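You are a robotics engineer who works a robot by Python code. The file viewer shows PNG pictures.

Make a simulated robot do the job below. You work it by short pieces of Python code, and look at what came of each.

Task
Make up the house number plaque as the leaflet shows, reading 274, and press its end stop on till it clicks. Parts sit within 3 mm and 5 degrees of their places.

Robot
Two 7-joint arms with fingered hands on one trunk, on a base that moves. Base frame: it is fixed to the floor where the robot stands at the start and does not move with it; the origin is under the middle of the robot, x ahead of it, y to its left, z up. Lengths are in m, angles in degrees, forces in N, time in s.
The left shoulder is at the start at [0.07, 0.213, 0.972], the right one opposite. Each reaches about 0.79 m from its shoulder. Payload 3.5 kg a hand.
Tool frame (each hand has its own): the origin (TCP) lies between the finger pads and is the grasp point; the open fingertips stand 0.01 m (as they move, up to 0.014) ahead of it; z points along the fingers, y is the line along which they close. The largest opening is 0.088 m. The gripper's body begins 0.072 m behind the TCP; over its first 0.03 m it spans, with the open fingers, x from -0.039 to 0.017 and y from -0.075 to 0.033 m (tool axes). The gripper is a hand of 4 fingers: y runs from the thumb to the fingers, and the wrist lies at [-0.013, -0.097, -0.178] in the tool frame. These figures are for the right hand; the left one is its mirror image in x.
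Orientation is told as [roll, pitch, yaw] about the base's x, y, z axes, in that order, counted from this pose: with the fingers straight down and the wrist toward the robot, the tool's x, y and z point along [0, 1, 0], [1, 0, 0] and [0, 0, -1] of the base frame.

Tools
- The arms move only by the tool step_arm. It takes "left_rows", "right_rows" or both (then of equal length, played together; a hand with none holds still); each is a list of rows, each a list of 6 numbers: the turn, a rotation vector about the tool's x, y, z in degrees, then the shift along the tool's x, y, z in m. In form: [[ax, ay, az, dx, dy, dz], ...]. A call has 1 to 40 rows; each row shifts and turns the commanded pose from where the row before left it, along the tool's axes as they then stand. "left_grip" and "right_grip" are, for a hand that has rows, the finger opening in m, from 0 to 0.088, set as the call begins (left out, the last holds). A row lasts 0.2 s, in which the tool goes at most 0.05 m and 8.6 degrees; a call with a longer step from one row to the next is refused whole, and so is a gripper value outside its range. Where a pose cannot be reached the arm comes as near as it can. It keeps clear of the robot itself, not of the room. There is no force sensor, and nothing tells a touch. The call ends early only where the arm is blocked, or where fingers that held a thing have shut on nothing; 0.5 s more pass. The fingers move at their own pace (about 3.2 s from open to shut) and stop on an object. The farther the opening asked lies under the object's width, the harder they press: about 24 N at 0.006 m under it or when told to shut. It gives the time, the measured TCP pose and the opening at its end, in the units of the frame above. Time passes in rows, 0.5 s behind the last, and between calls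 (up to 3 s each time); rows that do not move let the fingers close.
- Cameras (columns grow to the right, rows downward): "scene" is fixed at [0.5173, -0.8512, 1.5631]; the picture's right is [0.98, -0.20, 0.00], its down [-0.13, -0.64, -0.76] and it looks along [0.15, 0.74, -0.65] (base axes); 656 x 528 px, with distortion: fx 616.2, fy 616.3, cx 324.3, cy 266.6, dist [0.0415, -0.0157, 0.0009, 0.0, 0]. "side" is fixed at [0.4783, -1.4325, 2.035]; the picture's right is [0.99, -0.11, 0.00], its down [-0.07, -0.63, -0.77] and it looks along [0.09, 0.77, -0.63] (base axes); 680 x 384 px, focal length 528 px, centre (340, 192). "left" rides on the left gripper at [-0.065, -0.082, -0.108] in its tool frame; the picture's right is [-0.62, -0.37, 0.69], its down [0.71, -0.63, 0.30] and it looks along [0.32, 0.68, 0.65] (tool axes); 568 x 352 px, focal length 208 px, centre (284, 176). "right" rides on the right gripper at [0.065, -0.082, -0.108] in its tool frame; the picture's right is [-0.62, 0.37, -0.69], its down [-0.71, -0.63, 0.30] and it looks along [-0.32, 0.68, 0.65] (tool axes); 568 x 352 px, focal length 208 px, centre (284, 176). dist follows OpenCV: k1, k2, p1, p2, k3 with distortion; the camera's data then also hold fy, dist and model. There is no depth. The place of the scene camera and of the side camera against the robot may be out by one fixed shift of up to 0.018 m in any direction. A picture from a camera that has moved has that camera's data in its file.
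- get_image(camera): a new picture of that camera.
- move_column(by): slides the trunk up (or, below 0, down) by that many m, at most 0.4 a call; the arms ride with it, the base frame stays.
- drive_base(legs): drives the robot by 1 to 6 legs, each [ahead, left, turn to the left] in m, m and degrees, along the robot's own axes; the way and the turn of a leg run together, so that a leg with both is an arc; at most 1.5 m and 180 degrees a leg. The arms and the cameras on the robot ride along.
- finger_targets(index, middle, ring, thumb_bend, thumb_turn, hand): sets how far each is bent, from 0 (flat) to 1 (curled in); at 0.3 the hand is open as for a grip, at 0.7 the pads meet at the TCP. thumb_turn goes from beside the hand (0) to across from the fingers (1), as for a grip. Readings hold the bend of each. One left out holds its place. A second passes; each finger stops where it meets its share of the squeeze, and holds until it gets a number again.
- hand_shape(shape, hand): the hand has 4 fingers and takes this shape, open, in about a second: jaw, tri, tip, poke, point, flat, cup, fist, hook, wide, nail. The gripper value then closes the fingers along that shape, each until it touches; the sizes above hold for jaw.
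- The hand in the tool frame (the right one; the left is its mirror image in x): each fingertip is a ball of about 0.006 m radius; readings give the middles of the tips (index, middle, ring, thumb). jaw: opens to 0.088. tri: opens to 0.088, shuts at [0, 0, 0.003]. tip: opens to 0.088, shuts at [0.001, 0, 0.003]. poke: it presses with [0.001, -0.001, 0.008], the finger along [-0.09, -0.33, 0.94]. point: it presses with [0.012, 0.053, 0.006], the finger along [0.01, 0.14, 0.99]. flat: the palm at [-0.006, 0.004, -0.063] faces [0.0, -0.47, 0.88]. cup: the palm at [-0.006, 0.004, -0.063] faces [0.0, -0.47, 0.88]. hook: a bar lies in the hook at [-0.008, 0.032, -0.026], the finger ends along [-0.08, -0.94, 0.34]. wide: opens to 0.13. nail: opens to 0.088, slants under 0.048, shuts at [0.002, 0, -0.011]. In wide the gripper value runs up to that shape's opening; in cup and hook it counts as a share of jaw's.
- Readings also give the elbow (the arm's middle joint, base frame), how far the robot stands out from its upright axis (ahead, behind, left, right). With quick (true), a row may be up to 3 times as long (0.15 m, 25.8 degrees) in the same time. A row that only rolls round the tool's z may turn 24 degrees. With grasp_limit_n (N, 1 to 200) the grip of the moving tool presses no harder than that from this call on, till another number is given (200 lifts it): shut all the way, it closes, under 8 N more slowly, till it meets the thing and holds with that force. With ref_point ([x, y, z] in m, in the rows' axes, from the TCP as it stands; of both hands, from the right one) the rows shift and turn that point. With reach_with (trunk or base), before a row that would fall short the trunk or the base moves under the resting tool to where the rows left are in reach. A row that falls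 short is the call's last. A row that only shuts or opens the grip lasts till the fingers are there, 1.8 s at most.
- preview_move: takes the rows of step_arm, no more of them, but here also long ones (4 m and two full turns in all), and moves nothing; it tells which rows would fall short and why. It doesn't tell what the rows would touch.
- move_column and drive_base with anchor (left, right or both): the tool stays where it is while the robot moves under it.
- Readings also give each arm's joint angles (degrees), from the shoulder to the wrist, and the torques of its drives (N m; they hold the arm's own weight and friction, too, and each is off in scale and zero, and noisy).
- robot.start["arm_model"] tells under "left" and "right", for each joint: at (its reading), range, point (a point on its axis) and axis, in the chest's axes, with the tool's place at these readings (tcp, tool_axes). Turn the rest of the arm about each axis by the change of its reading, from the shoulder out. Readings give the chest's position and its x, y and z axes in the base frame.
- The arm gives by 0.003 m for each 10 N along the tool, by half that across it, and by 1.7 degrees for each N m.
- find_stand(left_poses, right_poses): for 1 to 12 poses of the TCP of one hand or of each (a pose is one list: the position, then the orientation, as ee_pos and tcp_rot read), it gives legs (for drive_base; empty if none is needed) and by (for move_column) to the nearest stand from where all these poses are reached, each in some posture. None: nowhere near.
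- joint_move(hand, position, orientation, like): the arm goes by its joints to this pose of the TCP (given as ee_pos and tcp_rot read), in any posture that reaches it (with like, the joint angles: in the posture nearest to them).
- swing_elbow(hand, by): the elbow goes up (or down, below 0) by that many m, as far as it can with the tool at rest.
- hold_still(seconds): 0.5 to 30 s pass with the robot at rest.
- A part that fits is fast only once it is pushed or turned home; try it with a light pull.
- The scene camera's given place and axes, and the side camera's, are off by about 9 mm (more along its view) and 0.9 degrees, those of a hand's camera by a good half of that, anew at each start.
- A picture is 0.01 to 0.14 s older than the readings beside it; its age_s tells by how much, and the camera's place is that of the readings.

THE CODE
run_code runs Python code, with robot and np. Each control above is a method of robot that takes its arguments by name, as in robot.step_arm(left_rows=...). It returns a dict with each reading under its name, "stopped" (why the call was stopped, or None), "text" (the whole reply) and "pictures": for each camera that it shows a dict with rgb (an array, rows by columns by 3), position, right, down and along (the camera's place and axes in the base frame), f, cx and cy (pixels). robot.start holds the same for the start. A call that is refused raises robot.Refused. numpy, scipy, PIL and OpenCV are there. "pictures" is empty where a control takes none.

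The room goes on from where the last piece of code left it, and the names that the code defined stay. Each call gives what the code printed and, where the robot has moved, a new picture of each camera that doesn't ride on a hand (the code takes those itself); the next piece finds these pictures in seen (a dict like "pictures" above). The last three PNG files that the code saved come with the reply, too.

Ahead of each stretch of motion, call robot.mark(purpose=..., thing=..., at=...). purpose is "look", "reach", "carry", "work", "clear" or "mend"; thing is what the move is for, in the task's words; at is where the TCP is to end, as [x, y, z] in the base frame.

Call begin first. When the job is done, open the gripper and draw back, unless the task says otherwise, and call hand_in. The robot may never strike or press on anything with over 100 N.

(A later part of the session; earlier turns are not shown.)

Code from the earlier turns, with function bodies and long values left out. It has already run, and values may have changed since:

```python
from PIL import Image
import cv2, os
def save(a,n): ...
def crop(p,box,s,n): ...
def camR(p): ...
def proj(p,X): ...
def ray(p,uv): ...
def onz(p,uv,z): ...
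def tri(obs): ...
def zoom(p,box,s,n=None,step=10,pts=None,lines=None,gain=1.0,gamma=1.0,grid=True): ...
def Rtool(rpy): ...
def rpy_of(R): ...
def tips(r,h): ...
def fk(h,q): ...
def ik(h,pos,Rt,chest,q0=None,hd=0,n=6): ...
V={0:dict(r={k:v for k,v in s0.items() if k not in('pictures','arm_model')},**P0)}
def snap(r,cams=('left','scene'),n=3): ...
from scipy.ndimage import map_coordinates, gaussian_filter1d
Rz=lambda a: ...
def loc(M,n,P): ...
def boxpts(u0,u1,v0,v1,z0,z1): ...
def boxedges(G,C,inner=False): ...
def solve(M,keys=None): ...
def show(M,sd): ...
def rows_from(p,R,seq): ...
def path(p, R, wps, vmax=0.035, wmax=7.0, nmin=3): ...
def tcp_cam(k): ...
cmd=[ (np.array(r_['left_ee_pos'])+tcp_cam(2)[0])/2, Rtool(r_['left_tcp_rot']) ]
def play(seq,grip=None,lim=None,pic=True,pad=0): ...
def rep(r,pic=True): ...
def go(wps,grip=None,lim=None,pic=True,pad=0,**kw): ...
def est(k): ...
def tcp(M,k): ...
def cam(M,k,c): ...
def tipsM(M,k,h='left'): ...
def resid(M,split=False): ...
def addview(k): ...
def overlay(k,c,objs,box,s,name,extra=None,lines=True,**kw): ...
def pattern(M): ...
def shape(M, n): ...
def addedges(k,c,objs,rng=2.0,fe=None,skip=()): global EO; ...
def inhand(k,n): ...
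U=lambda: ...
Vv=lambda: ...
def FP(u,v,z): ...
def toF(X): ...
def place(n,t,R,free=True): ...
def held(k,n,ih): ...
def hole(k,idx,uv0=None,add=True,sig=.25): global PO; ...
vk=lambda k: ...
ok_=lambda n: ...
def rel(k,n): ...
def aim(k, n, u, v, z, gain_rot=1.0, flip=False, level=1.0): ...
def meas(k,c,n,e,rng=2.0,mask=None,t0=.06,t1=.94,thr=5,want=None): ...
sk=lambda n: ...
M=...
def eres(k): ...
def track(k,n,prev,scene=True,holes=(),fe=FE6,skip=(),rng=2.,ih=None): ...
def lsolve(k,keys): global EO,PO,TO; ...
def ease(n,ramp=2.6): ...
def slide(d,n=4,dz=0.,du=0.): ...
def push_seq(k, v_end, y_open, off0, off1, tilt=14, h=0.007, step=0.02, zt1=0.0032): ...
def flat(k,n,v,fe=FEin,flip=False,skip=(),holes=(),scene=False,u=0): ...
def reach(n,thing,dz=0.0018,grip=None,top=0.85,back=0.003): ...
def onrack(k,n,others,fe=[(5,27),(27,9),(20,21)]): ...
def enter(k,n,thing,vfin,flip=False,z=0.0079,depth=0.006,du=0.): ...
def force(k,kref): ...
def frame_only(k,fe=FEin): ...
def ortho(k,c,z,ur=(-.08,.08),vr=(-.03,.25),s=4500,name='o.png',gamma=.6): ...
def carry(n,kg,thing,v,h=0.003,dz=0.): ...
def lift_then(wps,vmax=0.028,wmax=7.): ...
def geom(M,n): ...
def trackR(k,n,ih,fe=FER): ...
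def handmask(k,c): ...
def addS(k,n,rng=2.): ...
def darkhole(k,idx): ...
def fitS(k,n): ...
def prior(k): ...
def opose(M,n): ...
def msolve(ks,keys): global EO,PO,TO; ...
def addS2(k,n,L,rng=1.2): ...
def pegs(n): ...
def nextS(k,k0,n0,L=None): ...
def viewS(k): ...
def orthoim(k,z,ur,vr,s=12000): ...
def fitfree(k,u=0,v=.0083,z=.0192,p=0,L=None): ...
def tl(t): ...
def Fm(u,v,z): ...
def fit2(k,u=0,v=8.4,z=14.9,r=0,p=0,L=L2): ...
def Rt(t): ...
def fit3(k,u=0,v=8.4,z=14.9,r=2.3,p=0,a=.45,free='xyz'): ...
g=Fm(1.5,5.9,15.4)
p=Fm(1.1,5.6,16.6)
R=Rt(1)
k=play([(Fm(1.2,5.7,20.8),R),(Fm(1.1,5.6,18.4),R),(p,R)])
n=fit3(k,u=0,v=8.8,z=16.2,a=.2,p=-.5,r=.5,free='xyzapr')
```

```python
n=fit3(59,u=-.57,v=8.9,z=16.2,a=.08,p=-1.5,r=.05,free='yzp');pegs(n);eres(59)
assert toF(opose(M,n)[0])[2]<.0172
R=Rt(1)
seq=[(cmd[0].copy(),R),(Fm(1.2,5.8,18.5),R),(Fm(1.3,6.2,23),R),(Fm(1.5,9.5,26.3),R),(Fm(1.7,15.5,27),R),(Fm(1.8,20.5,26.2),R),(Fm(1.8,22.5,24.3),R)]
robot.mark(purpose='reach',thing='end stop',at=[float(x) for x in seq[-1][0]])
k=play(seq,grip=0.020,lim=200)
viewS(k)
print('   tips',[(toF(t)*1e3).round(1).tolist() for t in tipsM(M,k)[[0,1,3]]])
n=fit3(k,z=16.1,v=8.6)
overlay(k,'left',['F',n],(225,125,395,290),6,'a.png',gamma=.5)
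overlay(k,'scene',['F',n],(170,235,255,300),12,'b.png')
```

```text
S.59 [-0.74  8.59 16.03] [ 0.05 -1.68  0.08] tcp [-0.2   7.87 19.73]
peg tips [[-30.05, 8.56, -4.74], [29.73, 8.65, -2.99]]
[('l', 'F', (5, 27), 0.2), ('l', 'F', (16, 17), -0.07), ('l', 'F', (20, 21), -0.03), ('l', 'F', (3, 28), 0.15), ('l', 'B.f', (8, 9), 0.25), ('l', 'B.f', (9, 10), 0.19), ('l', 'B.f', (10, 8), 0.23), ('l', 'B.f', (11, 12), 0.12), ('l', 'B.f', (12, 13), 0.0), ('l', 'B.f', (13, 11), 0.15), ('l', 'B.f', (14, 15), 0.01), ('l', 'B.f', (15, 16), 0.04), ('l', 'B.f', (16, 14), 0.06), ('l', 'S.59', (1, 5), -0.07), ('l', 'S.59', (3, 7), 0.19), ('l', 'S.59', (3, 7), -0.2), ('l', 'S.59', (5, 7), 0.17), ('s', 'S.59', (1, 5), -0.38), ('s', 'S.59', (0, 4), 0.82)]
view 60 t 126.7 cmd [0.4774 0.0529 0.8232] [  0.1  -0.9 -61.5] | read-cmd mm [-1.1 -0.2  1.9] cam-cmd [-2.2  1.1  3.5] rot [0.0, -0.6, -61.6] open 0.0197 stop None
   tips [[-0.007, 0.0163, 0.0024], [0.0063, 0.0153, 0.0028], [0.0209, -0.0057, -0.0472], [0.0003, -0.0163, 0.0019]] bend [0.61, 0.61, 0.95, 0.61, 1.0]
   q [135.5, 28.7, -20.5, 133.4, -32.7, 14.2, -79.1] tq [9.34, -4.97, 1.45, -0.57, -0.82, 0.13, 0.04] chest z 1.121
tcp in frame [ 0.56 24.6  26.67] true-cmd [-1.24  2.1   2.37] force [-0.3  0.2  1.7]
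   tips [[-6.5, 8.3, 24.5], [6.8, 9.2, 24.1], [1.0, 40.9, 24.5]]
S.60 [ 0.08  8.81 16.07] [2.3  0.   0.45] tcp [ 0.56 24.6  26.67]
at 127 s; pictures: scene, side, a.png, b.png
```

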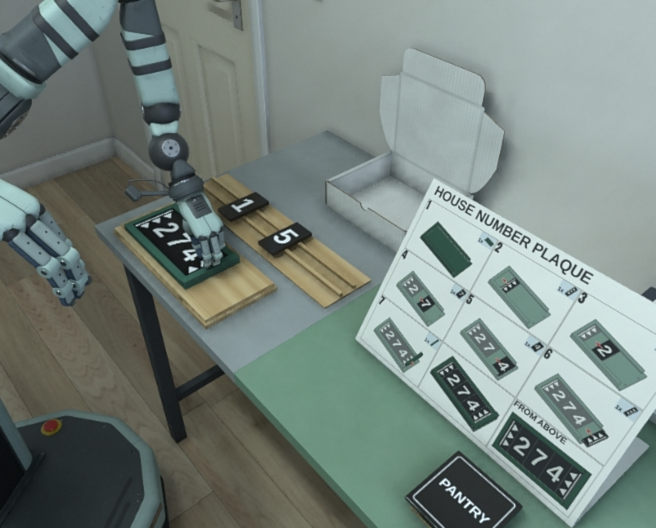

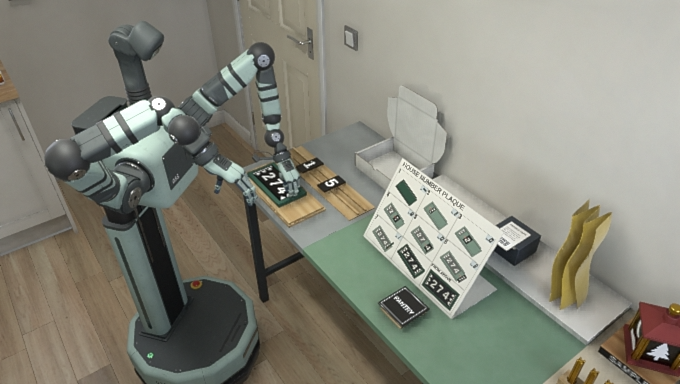

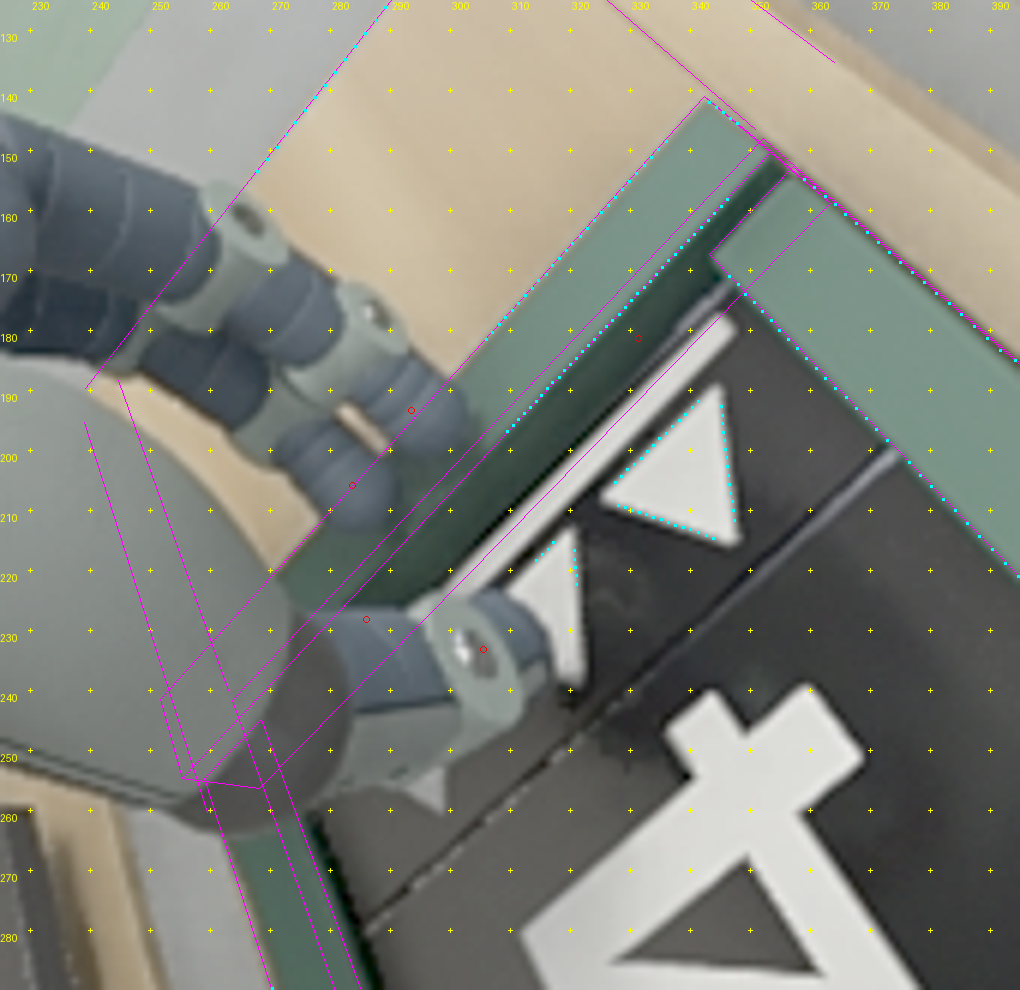

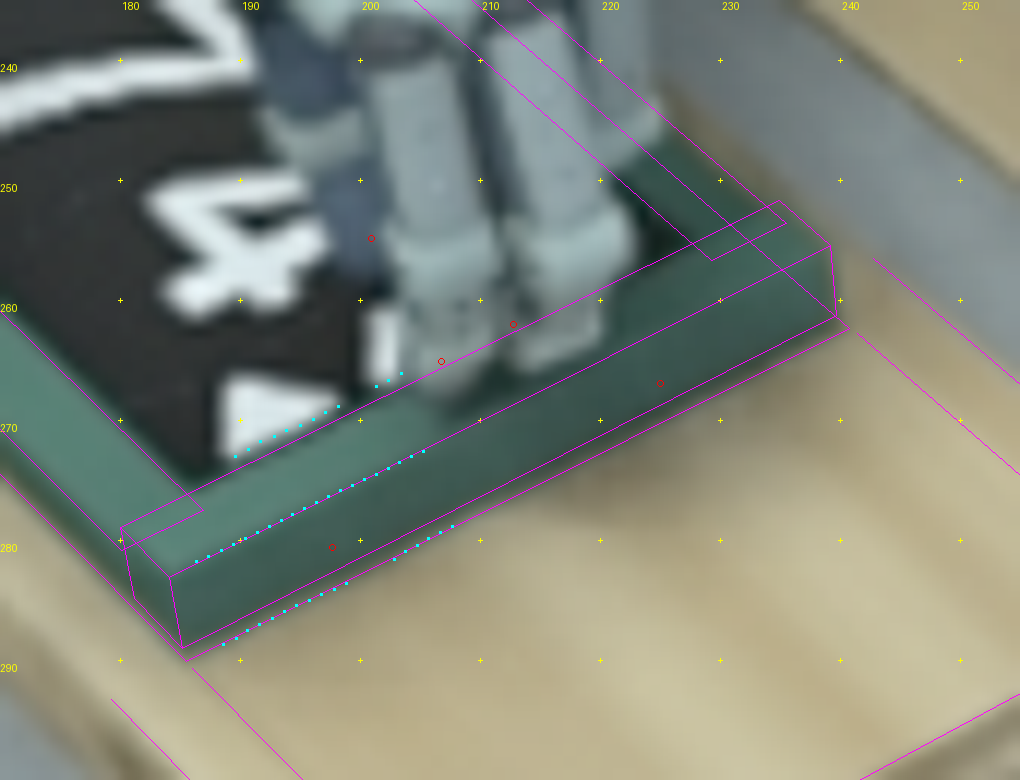

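```python
R=Rt(1)
robot.mark(purpose='work',thing='end stop',at=[float(x) for x in Fm(3.0,26.5,2.5)])
k=play([(Fm(1.8,22.5,21.5),R),(Fm(2.0,23.3,17.8),R)])
viewS(k);print(force(k,[60]))
print('   tips',[(toF(t)*1e3).round(1).tolist() for t in tipsM(M,k)[[0,1,3]]])
n=fit3(k,z=15.5,v=8.6);eres(k)
overlay(k,'left',['F',n],(225,125,395,290),6,'a.png',gamma=.5)
```

```text
view 61 t 127.5 cmd [0.4772 0.0537 0.8167] [  0.1  -0.9 -61.5] | read-cmd mm [-0.7 -1.2  6.4] cam-cmd [-1.9 -0.2  8. ] rot [0.1, -1.2, -61.6] open 0.0201 stop None
   tips [[-0.0066, 0.0148, 0.0026], [0.0063, 0.0153, 0.0028], [0.0209, -0.0057, -0.0472], [0.0003, -0.0163, 0.0019]] bend [0.63, 0.62, 0.95, 0.61, 1.0]
   q [134.5, 29.3, -20.1, 132.8, -33.2, 14.5, -79.6] tq [6.6, -3.85, -0.09, 0.18, 0.59, -0.28, -0.13] chest z 1.1217
tcp in frame [ 0.17 23.33 24.31] true-cmd [-1.83  0.03  6.51] force [ 0.6 -2.1  8.6]
[ 0.9 -2.3  6.8]
   tips [[-6.5, 8.5, 22.0], [6.4, 7.9, 21.9], [0.6, 39.6, 22.1]]
S.61 [ 0.18  8.78 14.74] [2.3  0.   0.45] tcp [ 0.17 23.33 24.31]
[('l', 'F', (5, 27), 0.15), ('l', 'F', (16, 17), 0.07), ('l', 'F', (20, 21), -0.07), ('l', 'F', (3, 28), -0.02), ('l', 'B.f', (14, 15), 0.02), ('l', 'B.f', (15, 16), -0.04), ('l', 'B.f', (16, 14), 0.11), ('l', 'S.61', (1, 5), -0.04), ('l', 'S.61', (3, 7), 0.04), ('l', 'S.61', (1, 3), 0.0), ('s', 'S.61', (3, 7), -0.7), ('s', 'S.61', (1, 5), -0.18), ('s', 'S.61', (0, 4), 0.84)]
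at 127 s; pictures: scene, side, a.png
```

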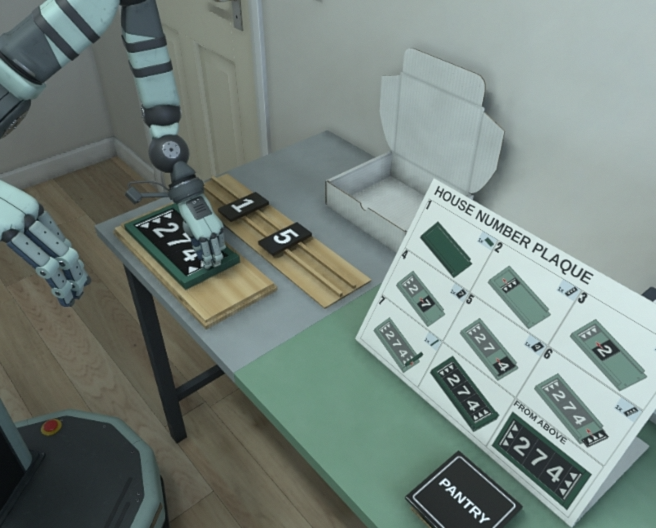

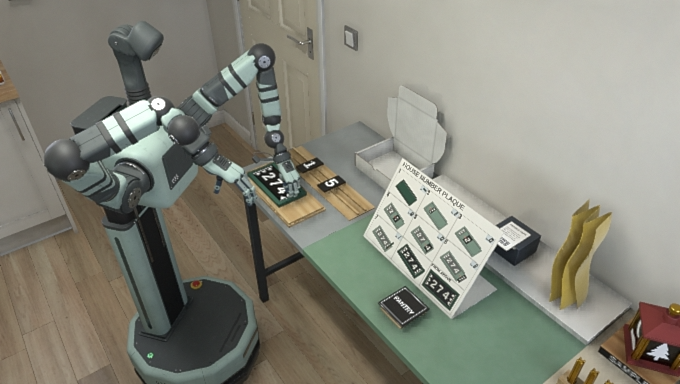

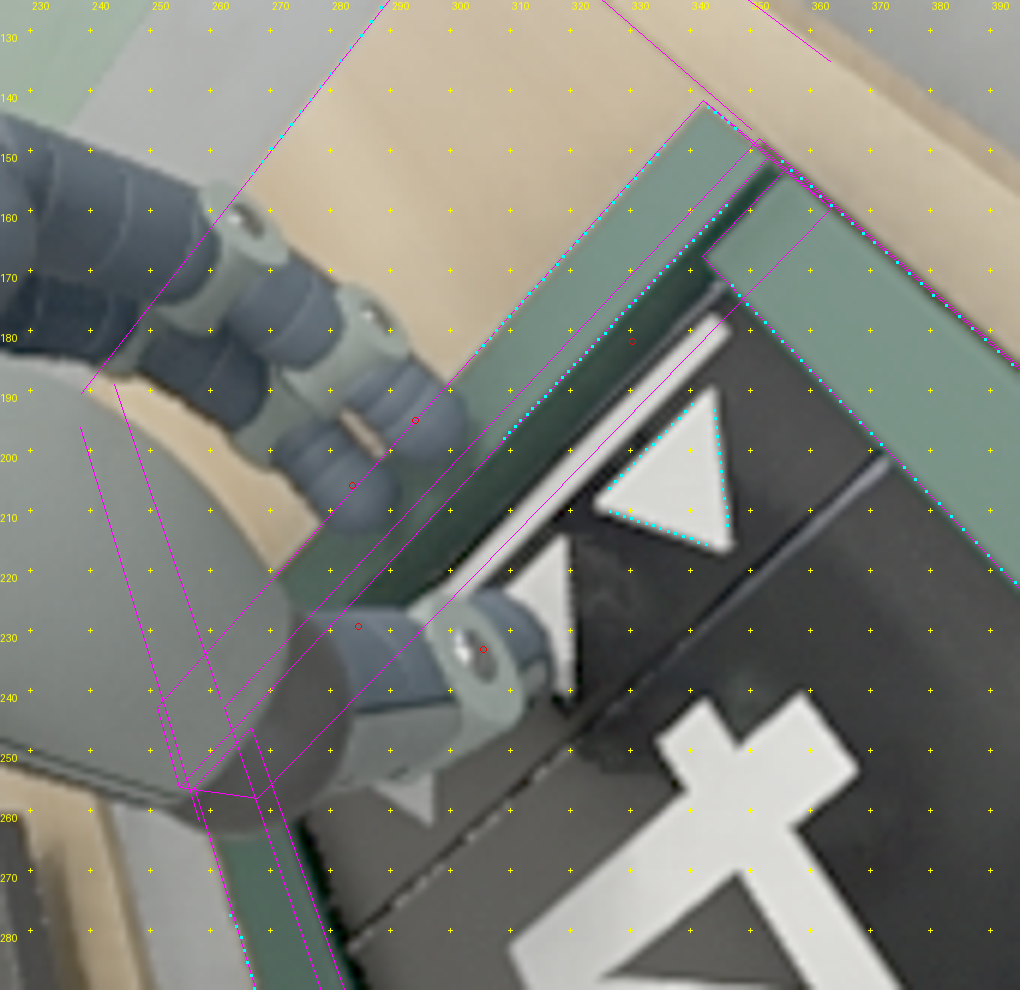

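```python
R=Rt(1)
robot.mark(purpose='work',thing='end stop',at=[float(x) for x in Fm(3.4,27.5,5.5)])
k=play([(Fm(2.5,24.8,13.5),R),(Fm(3.0,26.3,9),R),(Fm(3.4,27.5,5.5),R)])
viewS(k);print(force(k,[60]))
print('   tips',[(toF(t)*1e3).round(1).tolist() for t in tipsM(M,k)[[0,1,3]]])
n=fit3(k,z=14.9,v=8.5);eres(k)
overlay(k,'left',['F',n],(225,125,395,290),6,'a.png',gamma=.5)
ims=[np.array(zoom(V[j]['scene'],(170,240,250,295),8,None,gamma=.5)) for j in (60,61,53,k)]
Image.fromarray(np.vstack([np.hstack(ims[:2]),np.hstack(ims[2:4])])).save('c.png')
```

```text
view 62 t 128.6 cmd [0.4764 0.058  0.8044] [  0.1  -0.9 -61.5] | read-cmd mm [-0.1 -7.6 18.1] cam-cmd [ 1.2 -5.6 17.6] rot [0.0, -2.7, -61.7] open 0.02 stop None
   tips [[-0.0062, 0.0139, 0.0009], [0.0068, 0.014, 0.0023], [0.0209, -0.0057, -0.0472], [0.0003, -0.0163, 0.0019]] bend [0.64, 0.64, 0.95, 0.61, 1.0]
   q [133.5, 30.8, -20.2, 132.0, -34.7, 14.3, -81.3] tq [-1.57, -3.59, -4.48, 0.6, 4.84, -0.2, -0.47] chest z 1.1222
tcp in frame [ 0.01 21.94 23.17] true-cmd [-3.39 -5.56 17.67] force [-0.6 -3.8 33.8]
[-0.3 -4.1 31.9]
   tips [[-6.3, 8.1, 22.9], [6.7, 7.8, 21.5], [0.4, 38.1, 20.5]]
S.62 [ 0.1   8.79 14.74] [2.3  0.   0.45] tcp [ 0.01 21.94 23.17]
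[('l', 'F', (5, 27), 0.07), ('l', 'F', (16, 17), 0.06), ('l', 'F', (20, 21), -0.07), ('l', 'F', (3, 28), 0.03), ('l', 'B.f', (14, 15), -0.0), ('l', 'B.f', (15, 16), -0.03), ('l', 'B.f', (16, 14), 0.12), ('l', 'S.62', (1, 5), -0.05), ('l', 'S.62', (3, 7), 0.05), ('l', 'S.62', (1, 3), -0.0), ('s', 'S.62', (3, 7), -0.71), ('s', 'S.62', (1, 5), -0.18), ('s', 'S.62', (0, 4), 0.83)]
at 129 s; pictures: scene, side, a.png, c.png
```

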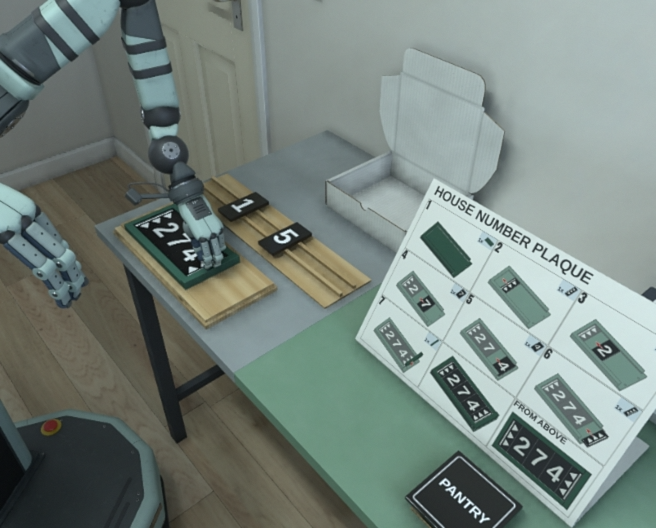

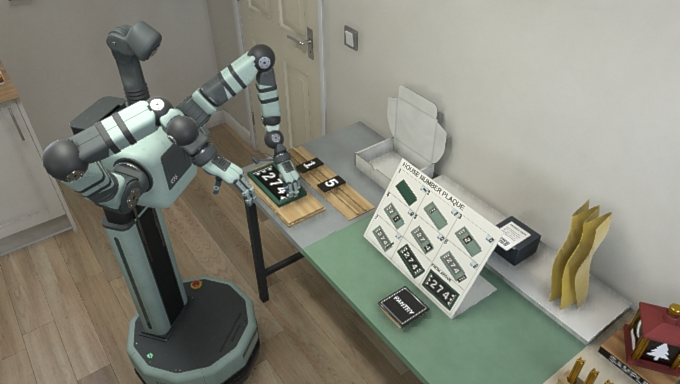

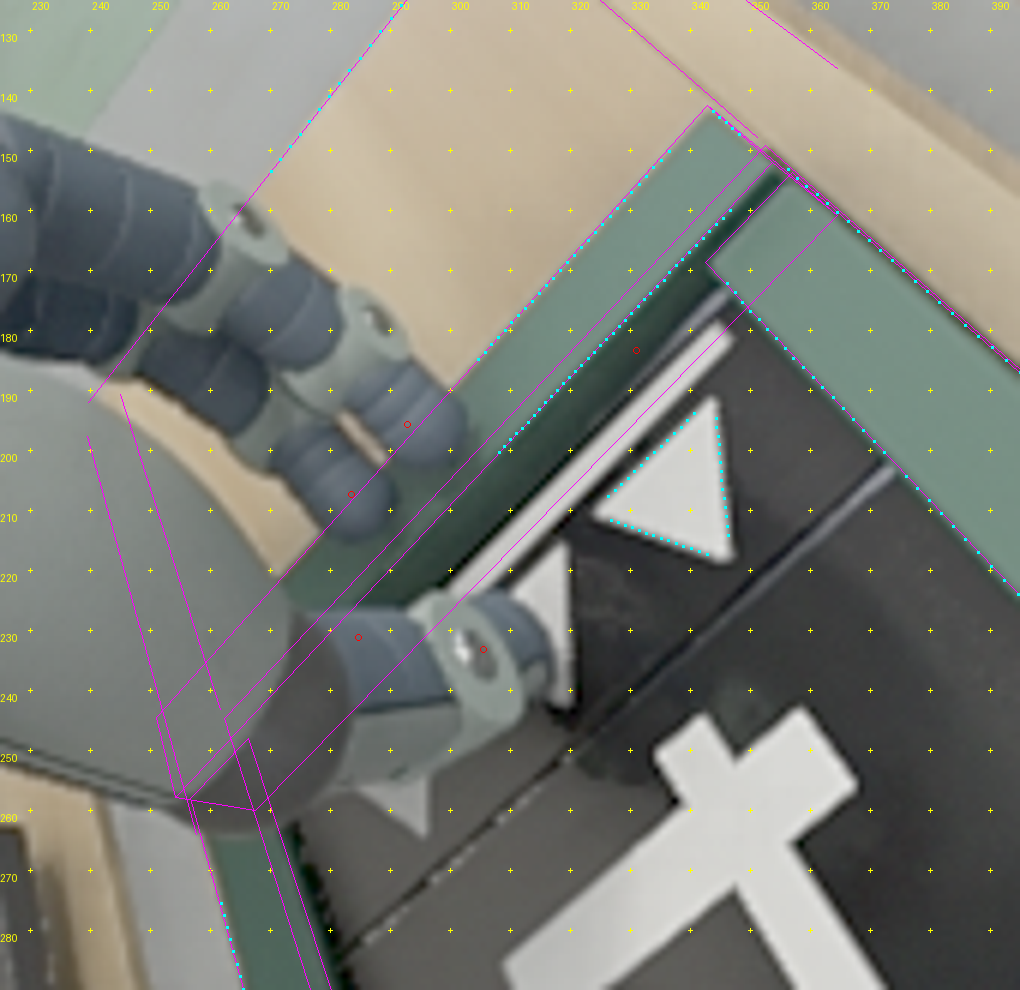

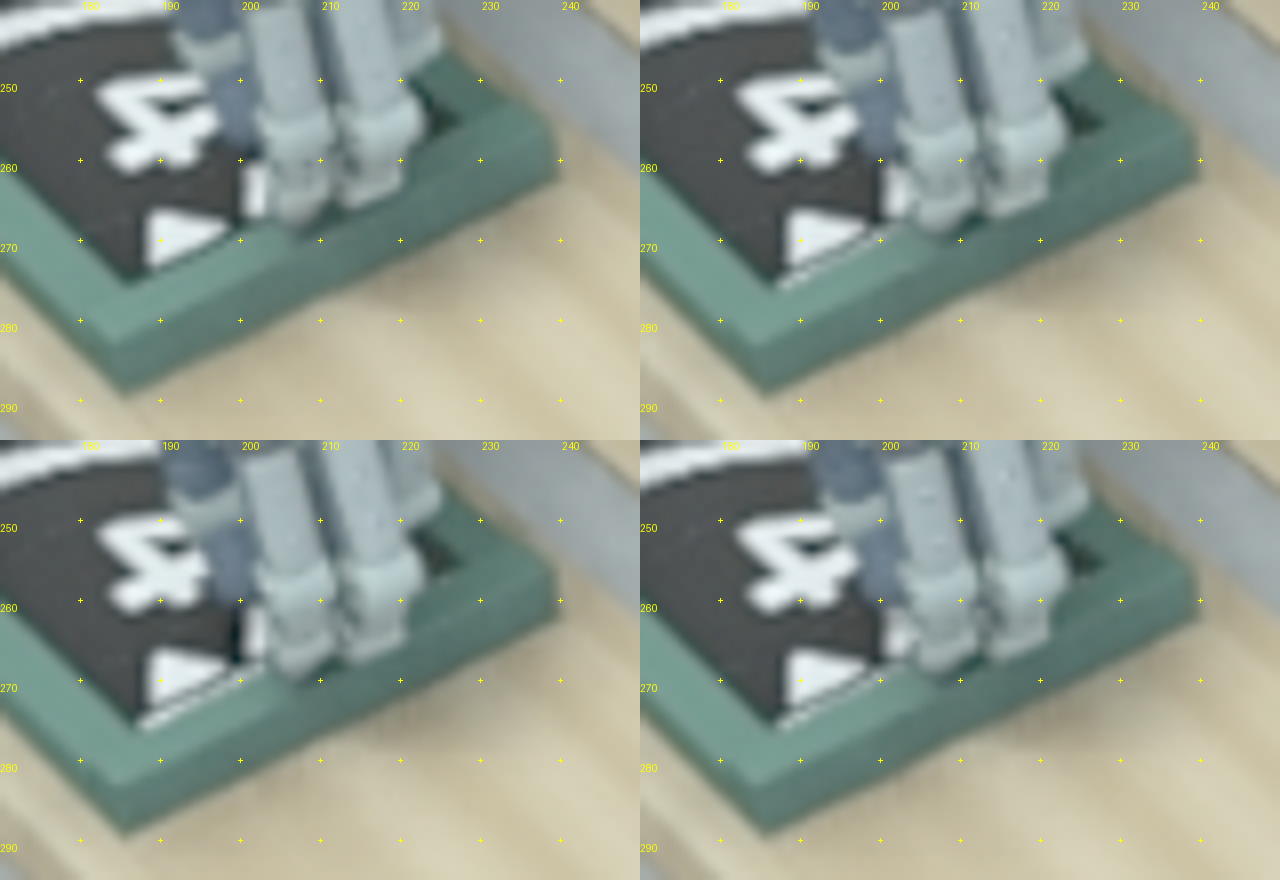

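```python
def tl(t): return rpy_of(Rt(t))
wps=[(Fm(2.0,23.3,17.8),tl(1)),(Fm(1.8,21,25.3),tl(1.5)),(Fm(1.5,9.5,27.5),tl(8)),(Fm(1.4,5.8,22.5),tl(10)),(Fm(1.4,5.8,13.6),tl(10))]
robot.mark(purpose='reach',thing='end stop',at=[float(x) for x in wps[-1][0]])
k=go(wps,vmax=0.009,wmax=4)
viewS(k)
print('   tips',[(toF(t)*1e3).round(1).tolist() for t in tipsM(M,k)[[0,1,3]]])
n=fit3(k,z=14.9,v=8.7);eres(k)
overlay(k,'left',['F',n],(225,125,395,290),6,'a.png',gamma=.5)
```

```text
view 63 t 130.8 cmd [0.4852 0.0381 0.8125] [  0.    8.1 -61.5] | read-cmd mm [-1.6  1.   2.3] cam-cmd [-1.9  0.5  4.1] rot [-0.3, 8.2, -61.8] open 0.0212 stop None
   tips [[-0.0072, 0.0163, 0.0033], [0.0066, 0.0159, 0.0043], [0.0209, -0.0057, -0.0472], [-0.0003, -0.0169, 0.0029]] bend [0.61, 0.6, 0.95, 0.61, 1.0]
   q [133.0, 17.8, -13.9, 128.5, -24.2, 11.5, -63.2] tq [10.76, -2.62, 1.01, -0.84, -0.71, 0.18, -0.04] chest z 1.1213
tcp in frame [ 0.06  7.22 15.69] true-cmd [-1.34  1.42  2.09] force [-1.5 -2.1 -3.3]
   tips [[-7.3, -8.4, 10.2], [6.5, -8.0, 9.1], [-0.1, 24.4, 15.2]]
S.63 [ 0.15  8.78 14.79] [2.3  0.   0.45] tcp [ 0.06  7.22 15.69]
[('l', 'F', (5, 27), 0.79), ('l', 'F', (16, 17), 0.05), ('l', 'F', (20, 21), -0.08), ('l', 'F', (3, 28), 0.1), ('l', 'B.f', (9, 10), -0.13), ('l', 'B.f', (10, 8), 0.47), ('l', 'B.f', (12, 13), -0.09), ('l', 'B.f', (14, 15), 0.13), ('l', 'B.f', (15, 16), -0.03), ('l', 'B.f', (16, 14), 0.13), ('l', 'S.63', (1, 5), -0.16), ('l', 'S.63', (3, 7), 0.16), ('l', 'S.63', (1, 3), 0.0), ('s', 'S.63', (3, 7), -0.73), ('s', 'S.63', (1, 5), -0.21), ('s', 'S.63', (0, 4), 0.81)]
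at 131 s; pictures: scene, side, a.png
```

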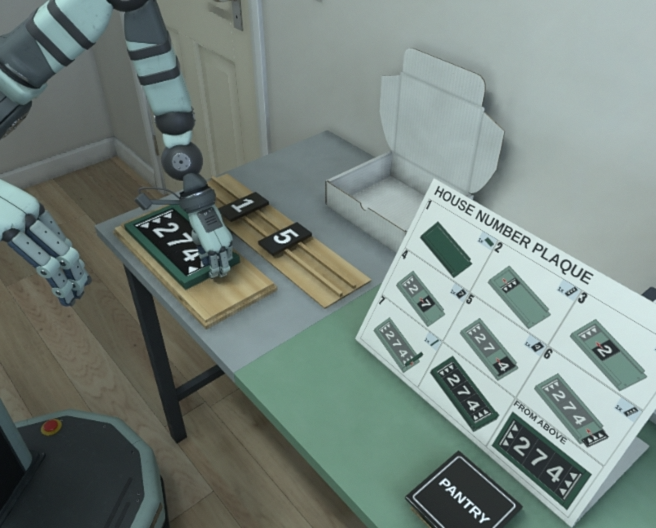

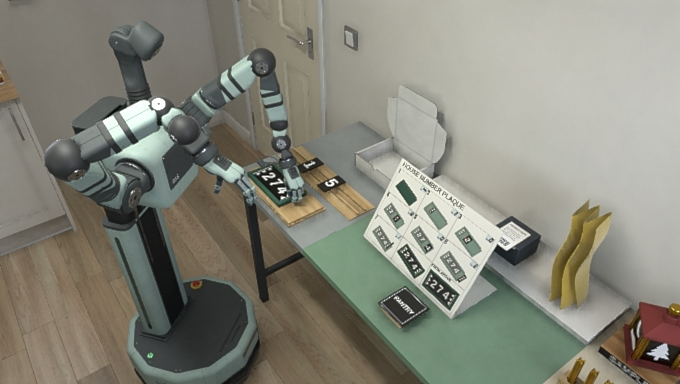

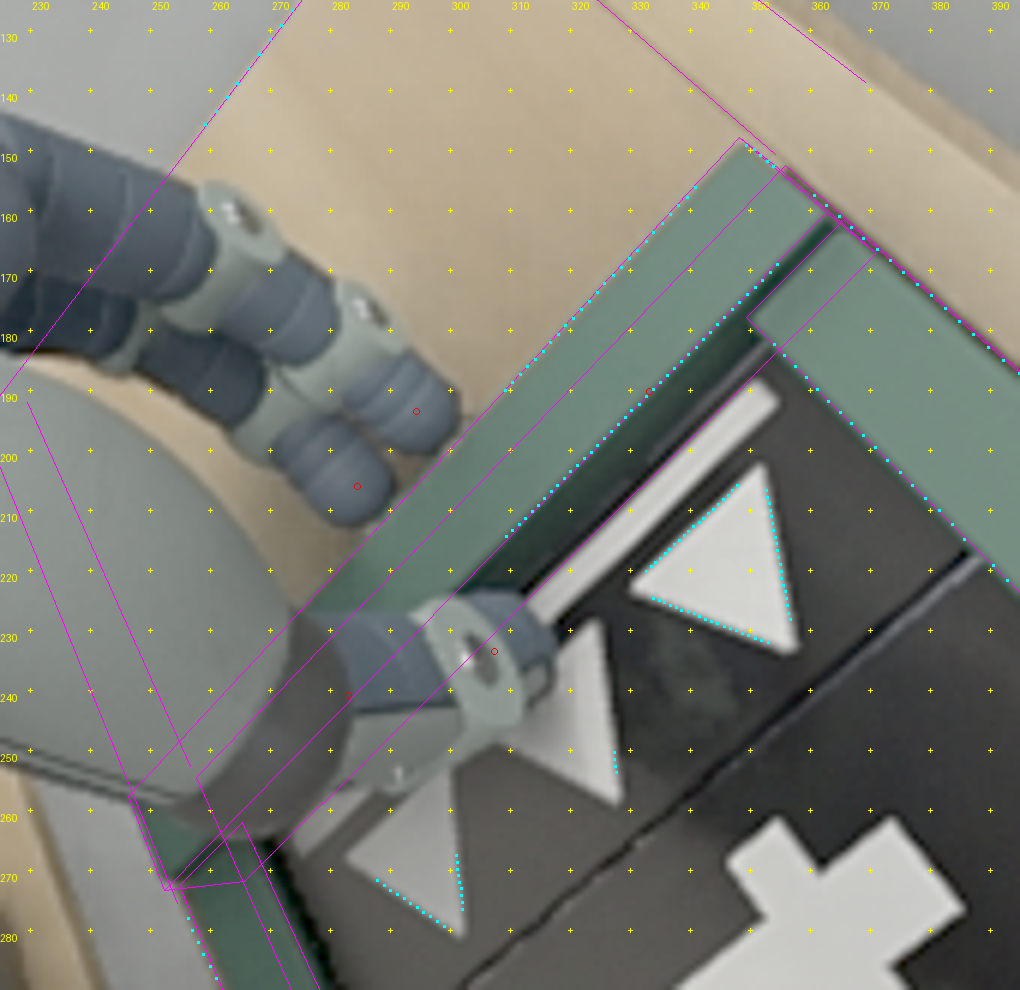

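```python
R=cmd[1].copy();g=Fm(1.4,6.2,13.6);p=Fm(1.4,6.2,14.9)
robot.mark(purpose='work',thing='end stop',at=[float(x) for x in p])
k=play([(g,R),(g,R),(g,R),(p,R)],grip=0.0,lim=8)
viewS(k);print(force(k,[63,54]))
print('   tips',[(toF(t)*1e3).round(1).tolist() for t in tipsM(M,k)[[0,1,3]]])
n=fit3(k,z=14.9,v=8.7);eres(k)
overlay(k,'left',['F',n],(225,125,395,290),6,'a.png',gamma=.5)
ims=[np.array(zoom(V[j]['scene'],(170,240,250,295),8,None,gamma=.5)) for j in (63,k,55,56)]
Image.fromarray(np.vstack([np.hstack(ims[:2]),np.hstack(ims[2:4])])).save('c.png')
```

```text
view 64 t 132.7 cmd [0.485  0.0384 0.8138] [  0.    8.1 -61.5] | read-cmd mm [-1.9 -0.1  1.2] cam-cmd [-1.7  0.5  2.2] rot [-0.4, 8.3, -61.6] open 0.0107 stop None
   tips [[-0.0071, 0.0108, 0.0034], [0.0079, 0.011, 0.0027], [0.0213, -0.006, -0.0527], [0.0002, -0.0133, 0.002]] bend [0.65, 0.66, 1.0, 0.65, 1.0]
   q [133.2, 17.8, -14.0, 128.8, -24.2, 11.5, -63.2] tq [11.05, -3.16, 0.88, -0.56, -0.72, 0.07, 0.0] chest z 1.1208
tcp in frame [-0.38  7.37 16.36] true-cmd [-1.78  1.17  1.46] force [-1.1 -3.1 -5.3]
[ 0.4 -1.3 -2.4]
   tips [[-7.6, -2.8, 11.5], [7.4, -3.2, 12.1], [-0.1, 20.8, 16.3]]
S.64 [ 0.16  8.6  14.87] [2.3  0.   0.45] tcp [-0.38  7.37 16.36]
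[('l', 'F', (5, 27), 0.91), ('l', 'F', (16, 17), 0.07), ('l', 'F', (20, 21), -0.09), ('l', 'F', (3, 28), 0.14), ('l', 'B.f', (8, 9), 0.38), ('l', 'B.f', (9, 10), -0.07), ('l', 'B.f', (10, 8), 0.51), ('l', 'B.f', (12, 13), -0.07), ('l', 'B.f', (13, 11), 0.29), ('l', 'B.f', (14, 15), 0.02), ('l', 'B.f', (15, 16), 0.06), ('l', 'B.f', (16, 14), 0.12), ('l', 'S.64', (1, 5), -0.36), ('l', 'S.64', (3, 7), -0.1), ('l', 'S.64', (3, 7), 0.67), ('l', 'S.64', (5, 7), -0.04), ('l', 'S.64', (1, 3), 0.03), ('s', 'S.64', (3, 7), -0.79), ('s', 'S.64', (1, 5), -0.3), ('s', 'S.64', (0, 4), 0.79)]
at 133 s; pictures: scene, side, a.png, c.png
```

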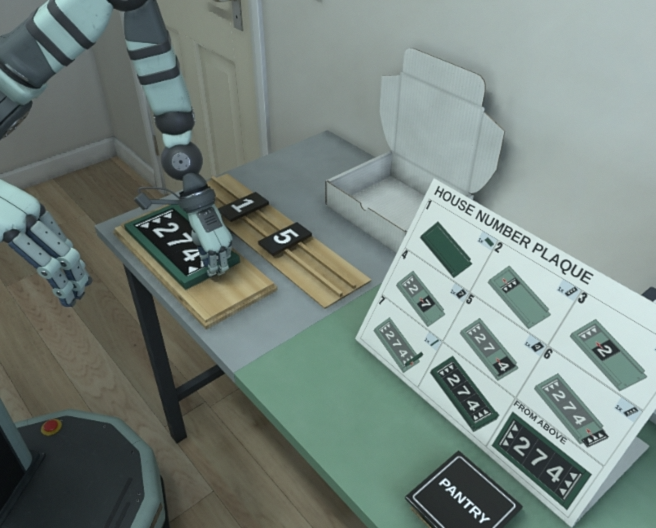

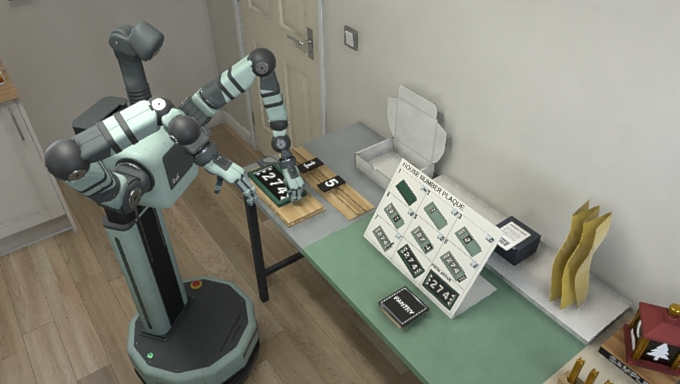

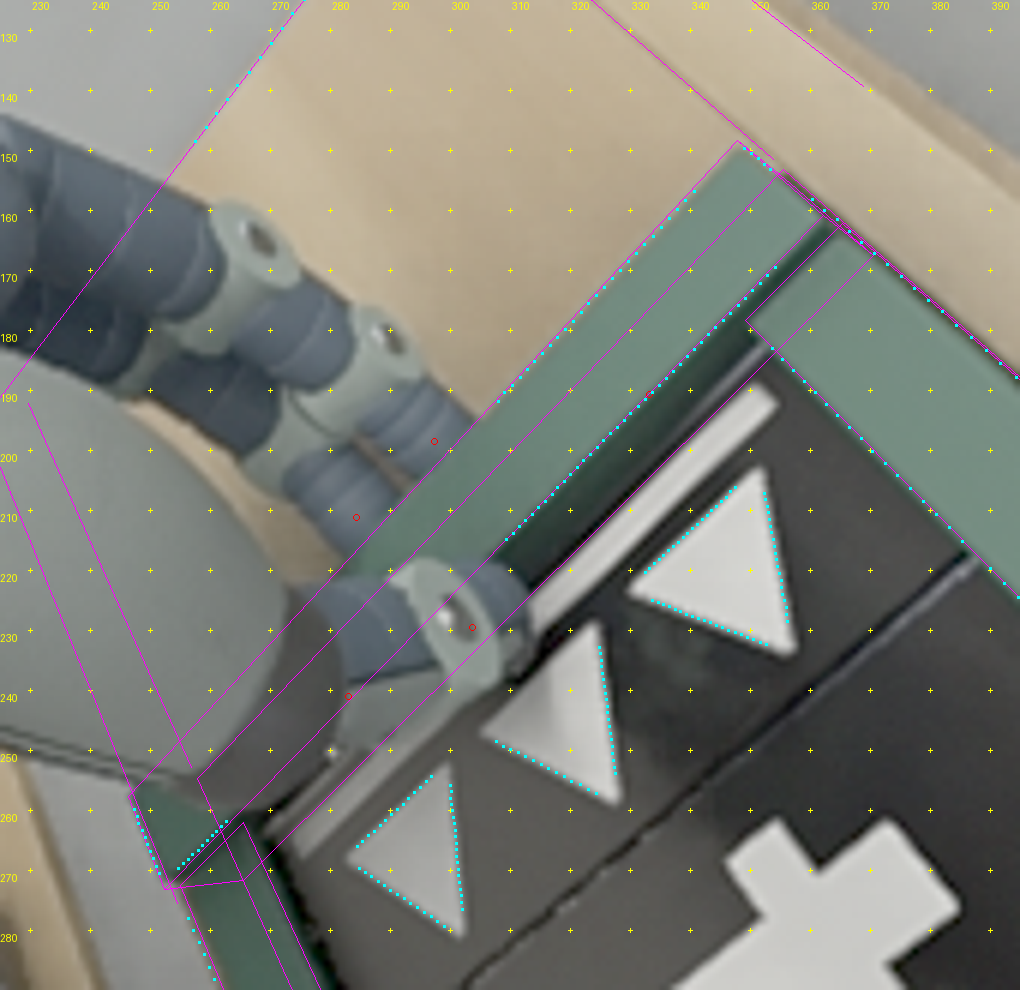

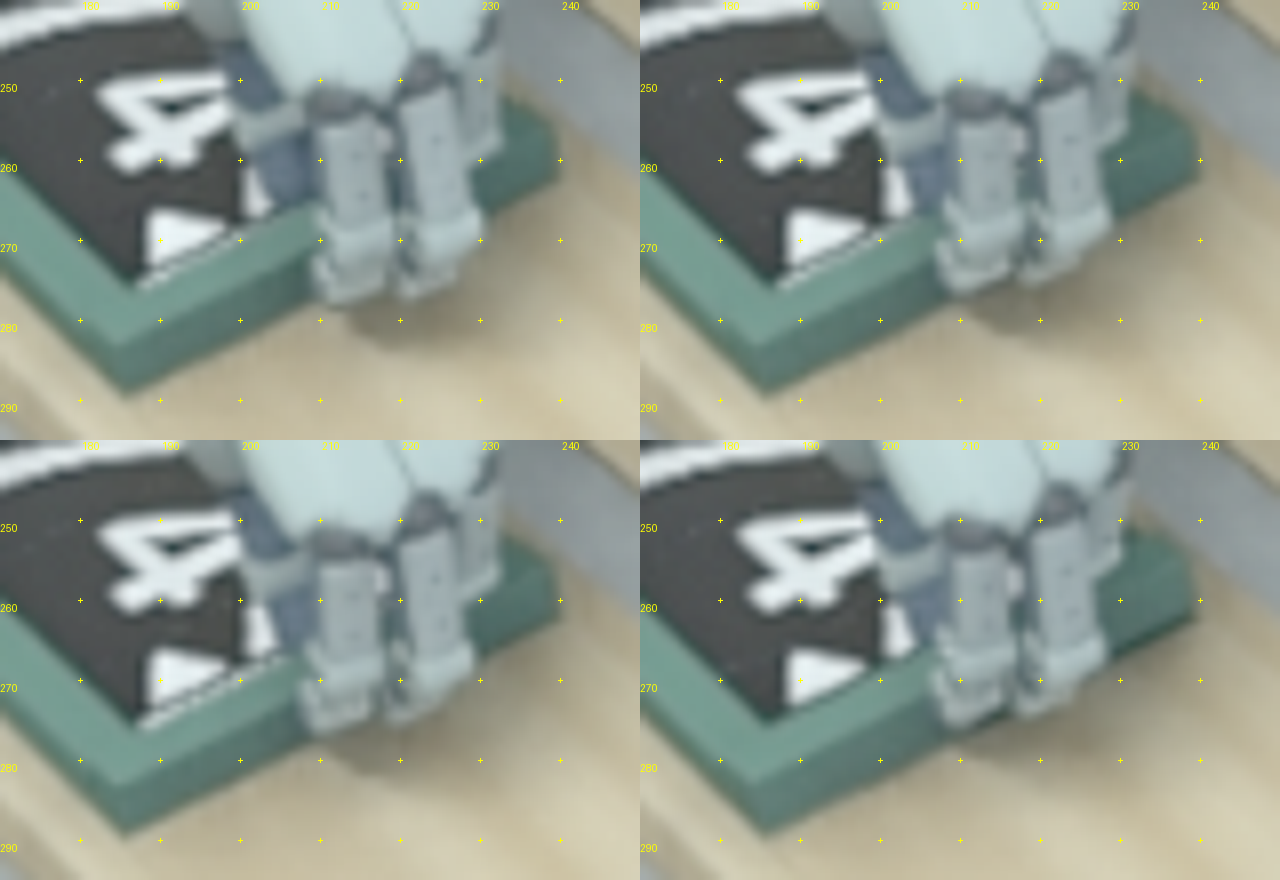

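```python
from scipy.optimize import least_squares
from scipy.ndimage import gaussian_filter
def shift(a,b,mask,sig=.7):
    A=gaussian_filter(a.astype(float).mean(2),sig);B=gaussian_filter(b.astype(float).mean(2),sig)
    yy,xx=np.nonzero(mask);from scipy.ndimage import spline_filter
    Bs=spline_filter(B)
    f=lambda x:map_coordinates(Bs,[yy+x[1],xx+x[0]],order=3,prefilter=False)*x[2]+x[3]-A[yy,xx]
    return least_squares(f,[0.01,0.01,1,0],diff_step=None).x[:2]
def pm(p,pts):
    m=np.zeros(p['rgb'].shape[:2],np.uint8);cv2.fillPoly(m,[np.round(proj(p,np.array([Fm(*q) for q in pts]))-.5).astype(np.int32)],1);return m>0
ps=cam(M,64,'scene')
regs={'tri+4':[(-50,33,8),(-22,33,8),(-15,90,8),(-50,90,8)],'2':[(-45,150,8),(0,150,8),(0,225,8),(-45,225,8)],'stop near':[(-55,1.4,5),(-25,1.4,5),(-25,10,15),(-55,10,15)],'board':[(-70,-75,0),(60,-75,0),(60,-110,-15),(-70,-110,-15)]}
for a,b in((52,53),(53,54),(54,55),(55,56),(56,57),(57,58),(58,59),(59,60),(60,61),(61,62),(62,63),(63,64)):
    print(a,b,{n:shift(V[a]['scene']['rgb'],V[b]['scene']['rgb'],pm(ps,q)).round(2).tolist() for n,q in regs.items()})
print('px per mm u,v,z',[(proj(ps,Fm(*(np.array([-35,35,8])+e))[None])-proj(ps,Fm(-35,35,8)[None])).round(2).tolist() for e in np.eye(3)])
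G=geom(M,'F');print([(i,(toF(G[i])*1e3).round(1).tolist()) for i in (5,27,16,17,20,21,3,28)])
```

```text
52 53 {'tri+4': [0.01, 0.02], '2': [0.02, 0.01], 'stop near': [2.41, -0.67], 'board': [-0.01, 0.0]}
53 54 {'tri+4': [-0.0, -0.04], '2': [-0.01, -0.01], 'stop near': [0.24, -0.22], 'board': [0.01, -0.0]}
54 55 {'tri+4': [0.01, 0.01], '2': [0.01, 0.0], 'stop near': [-0.28, 0.13], 'board': [0.01, -0.0]}
55 56 {'tri+4': [-0.26, 0.02], '2': [-0.1, -0.01], 'stop near': [1.18, -1.51], 'board': [-0.01, 0.01]}
56 57 {'tri+4': [-0.02, 0.0], '2': [-0.01, -0.0], 'stop near': [-0.06, 0.17], 'board': [0.0, -0.0]}
57 58 {'tri+4': [0.03, 0.05], '2': [0.0, 0.01], 'stop near': [-0.82, -1.4], 'board': [0.0, 0.01]}
58 59 {'tri+4': [-0.01, -0.01], '2': [0.0, -0.01], 'stop near': [1.82, -0.09], 'board': [-0.0, -0.0]}
59 60 {'tri+4': [0.0, -0.0], '2': [0.01, 0.02], 'stop near': [0.14, -0.19], 'board': [0.01, -0.0]}
60 61 {'tri+4': [-0.0, 0.0], '2': [-0.0, -0.0], 'stop near': [0.36, 0.35], 'board': [-0.01, 0.01]}
61 62 {'tri+4': [-0.0, -0.01], '2': [0.01, -0.0], 'stop near': [0.17, -0.08], 'board': [0.02, -0.01]}
62 63 {'tri+4': [-0.01, -0.04], '2': [-0.01, -0.01], 'stop near': [0.05, -0.13], 'board': [-0.01, 0.0]}
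63 64 {'tri+4': [0.01, 0.01], '2': [0.0, 0.0], 'stop near': [-0.24, 0.1], 'board': [-0.0, -0.0]}
px per mm u,v,z [[[0.47, -0.23]], [[-0.28, -0.27]], [[-0.08, -0.4]]]
[(5, [60.3, 15.7, 11.7]), (27, [60.3, 90.0, 11.7]), (16, [-60.1, -0.0, 0.0]), (17, [-60.1, 90.0, 0.0]), (20, [-70.0, -87.6, 0.0]), (21, [70.0, -87.6, 0.0]), (3, [-46.0, 15.7, 11.7]), (28, [-46.0, 90.0, 11.7])]
at 133 s; pictures: none, as the robot has not moved
```

```python
n=fit3(64,z=14.9,v=8.6,a=.1,free='xyzapr');eres(64)
assert abs(toF(opose(M,n)[0])[2]-.0149)<.0005
R=cmd[1].copy()
p0=Fm(1.4,6.2,14.2)
end=np.array([0.455,0.085,0.95])
seq=[(Fm(1.4,6.2,14.1),R),(p0,R)]+path(p0,R,[(Fm(1.4,6.2,40),tl(10)),(end,tl(10))],vmax=0.03)
robot.mark(purpose='clear',thing='end stop',at=[float(x) for x in end])
k=play(seq,grip=0.05,lim=200)
zoom(V[k]['scene'],(100,170,380,340),4,'a.png')
Image.fromarray(V[k]['left']['rgb']).resize((1136,704),Image.LANCZOS).save('b.png')
```

```text
S.64 [ 0.16  8.45 14.83] [ 1.93  0.03 -0.07] tcp [-0.38  7.37 16.36]
[('l', 'F', (5, 27), 0.91), ('l', 'F', (16, 17), 0.07), ('l', 'F', (20, 21), -0.09), ('l', 'F', (3, 28), 0.14), ('l', 'B.f', (8, 9), 0.38), ('l', 'B.f', (9, 10), -0.07), ('l', 'B.f', (10, 8), 0.51), ('l', 'B.f', (12, 13), -0.07), ('l', 'B.f', (13, 11), 0.29), ('l', 'B.f', (14, 15), 0.02), ('l', 'B.f', (15, 16), 0.06), ('l', 'B.f', (16, 14), 0.12), ('l', 'S.64', (1, 5), -0.15), ('l', 'S.64', (3, 7), 0.13), ('l', 'S.64', (3, 7), 0.01), ('l', 'S.64', (5, 7), 0.0), ('l', 'S.64', (1, 3), 0.0), ('s', 'S.64', (3, 7), -0.75), ('s', 'S.64', (1, 5), -0.22), ('s', 'S.64', (0, 4), 0.83)]
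view 65 t 136.6 cmd [0.455 0.085 0.95 ] [  0.    8.1 -61.5] | read-cmd mm [-0.7 -0.2  3.2] cam-cmd [-1.9  0.8  3.8] rot [0.0, 8.5, -61.7] open 0.0499 stop None
   tips [[-0.0073, 0.0314, 0.0035], [0.0074, 0.0309, 0.0025], [0.0216, -0.0054, -0.046], [0.0006, -0.0315, 0.0028]] bend [0.47, 0.47, 0.95, 0.47, 1.0]
   q [165.6, 8.3, -32.4, 140.5, -28.6, -11.6, -63.3] tq [7.25, -4.2, 0.06, -2.49, -0.61, 0.03, 0.03] chest z 1.1206
at 137 s; pictures: scene, side, a.png, b.png
```

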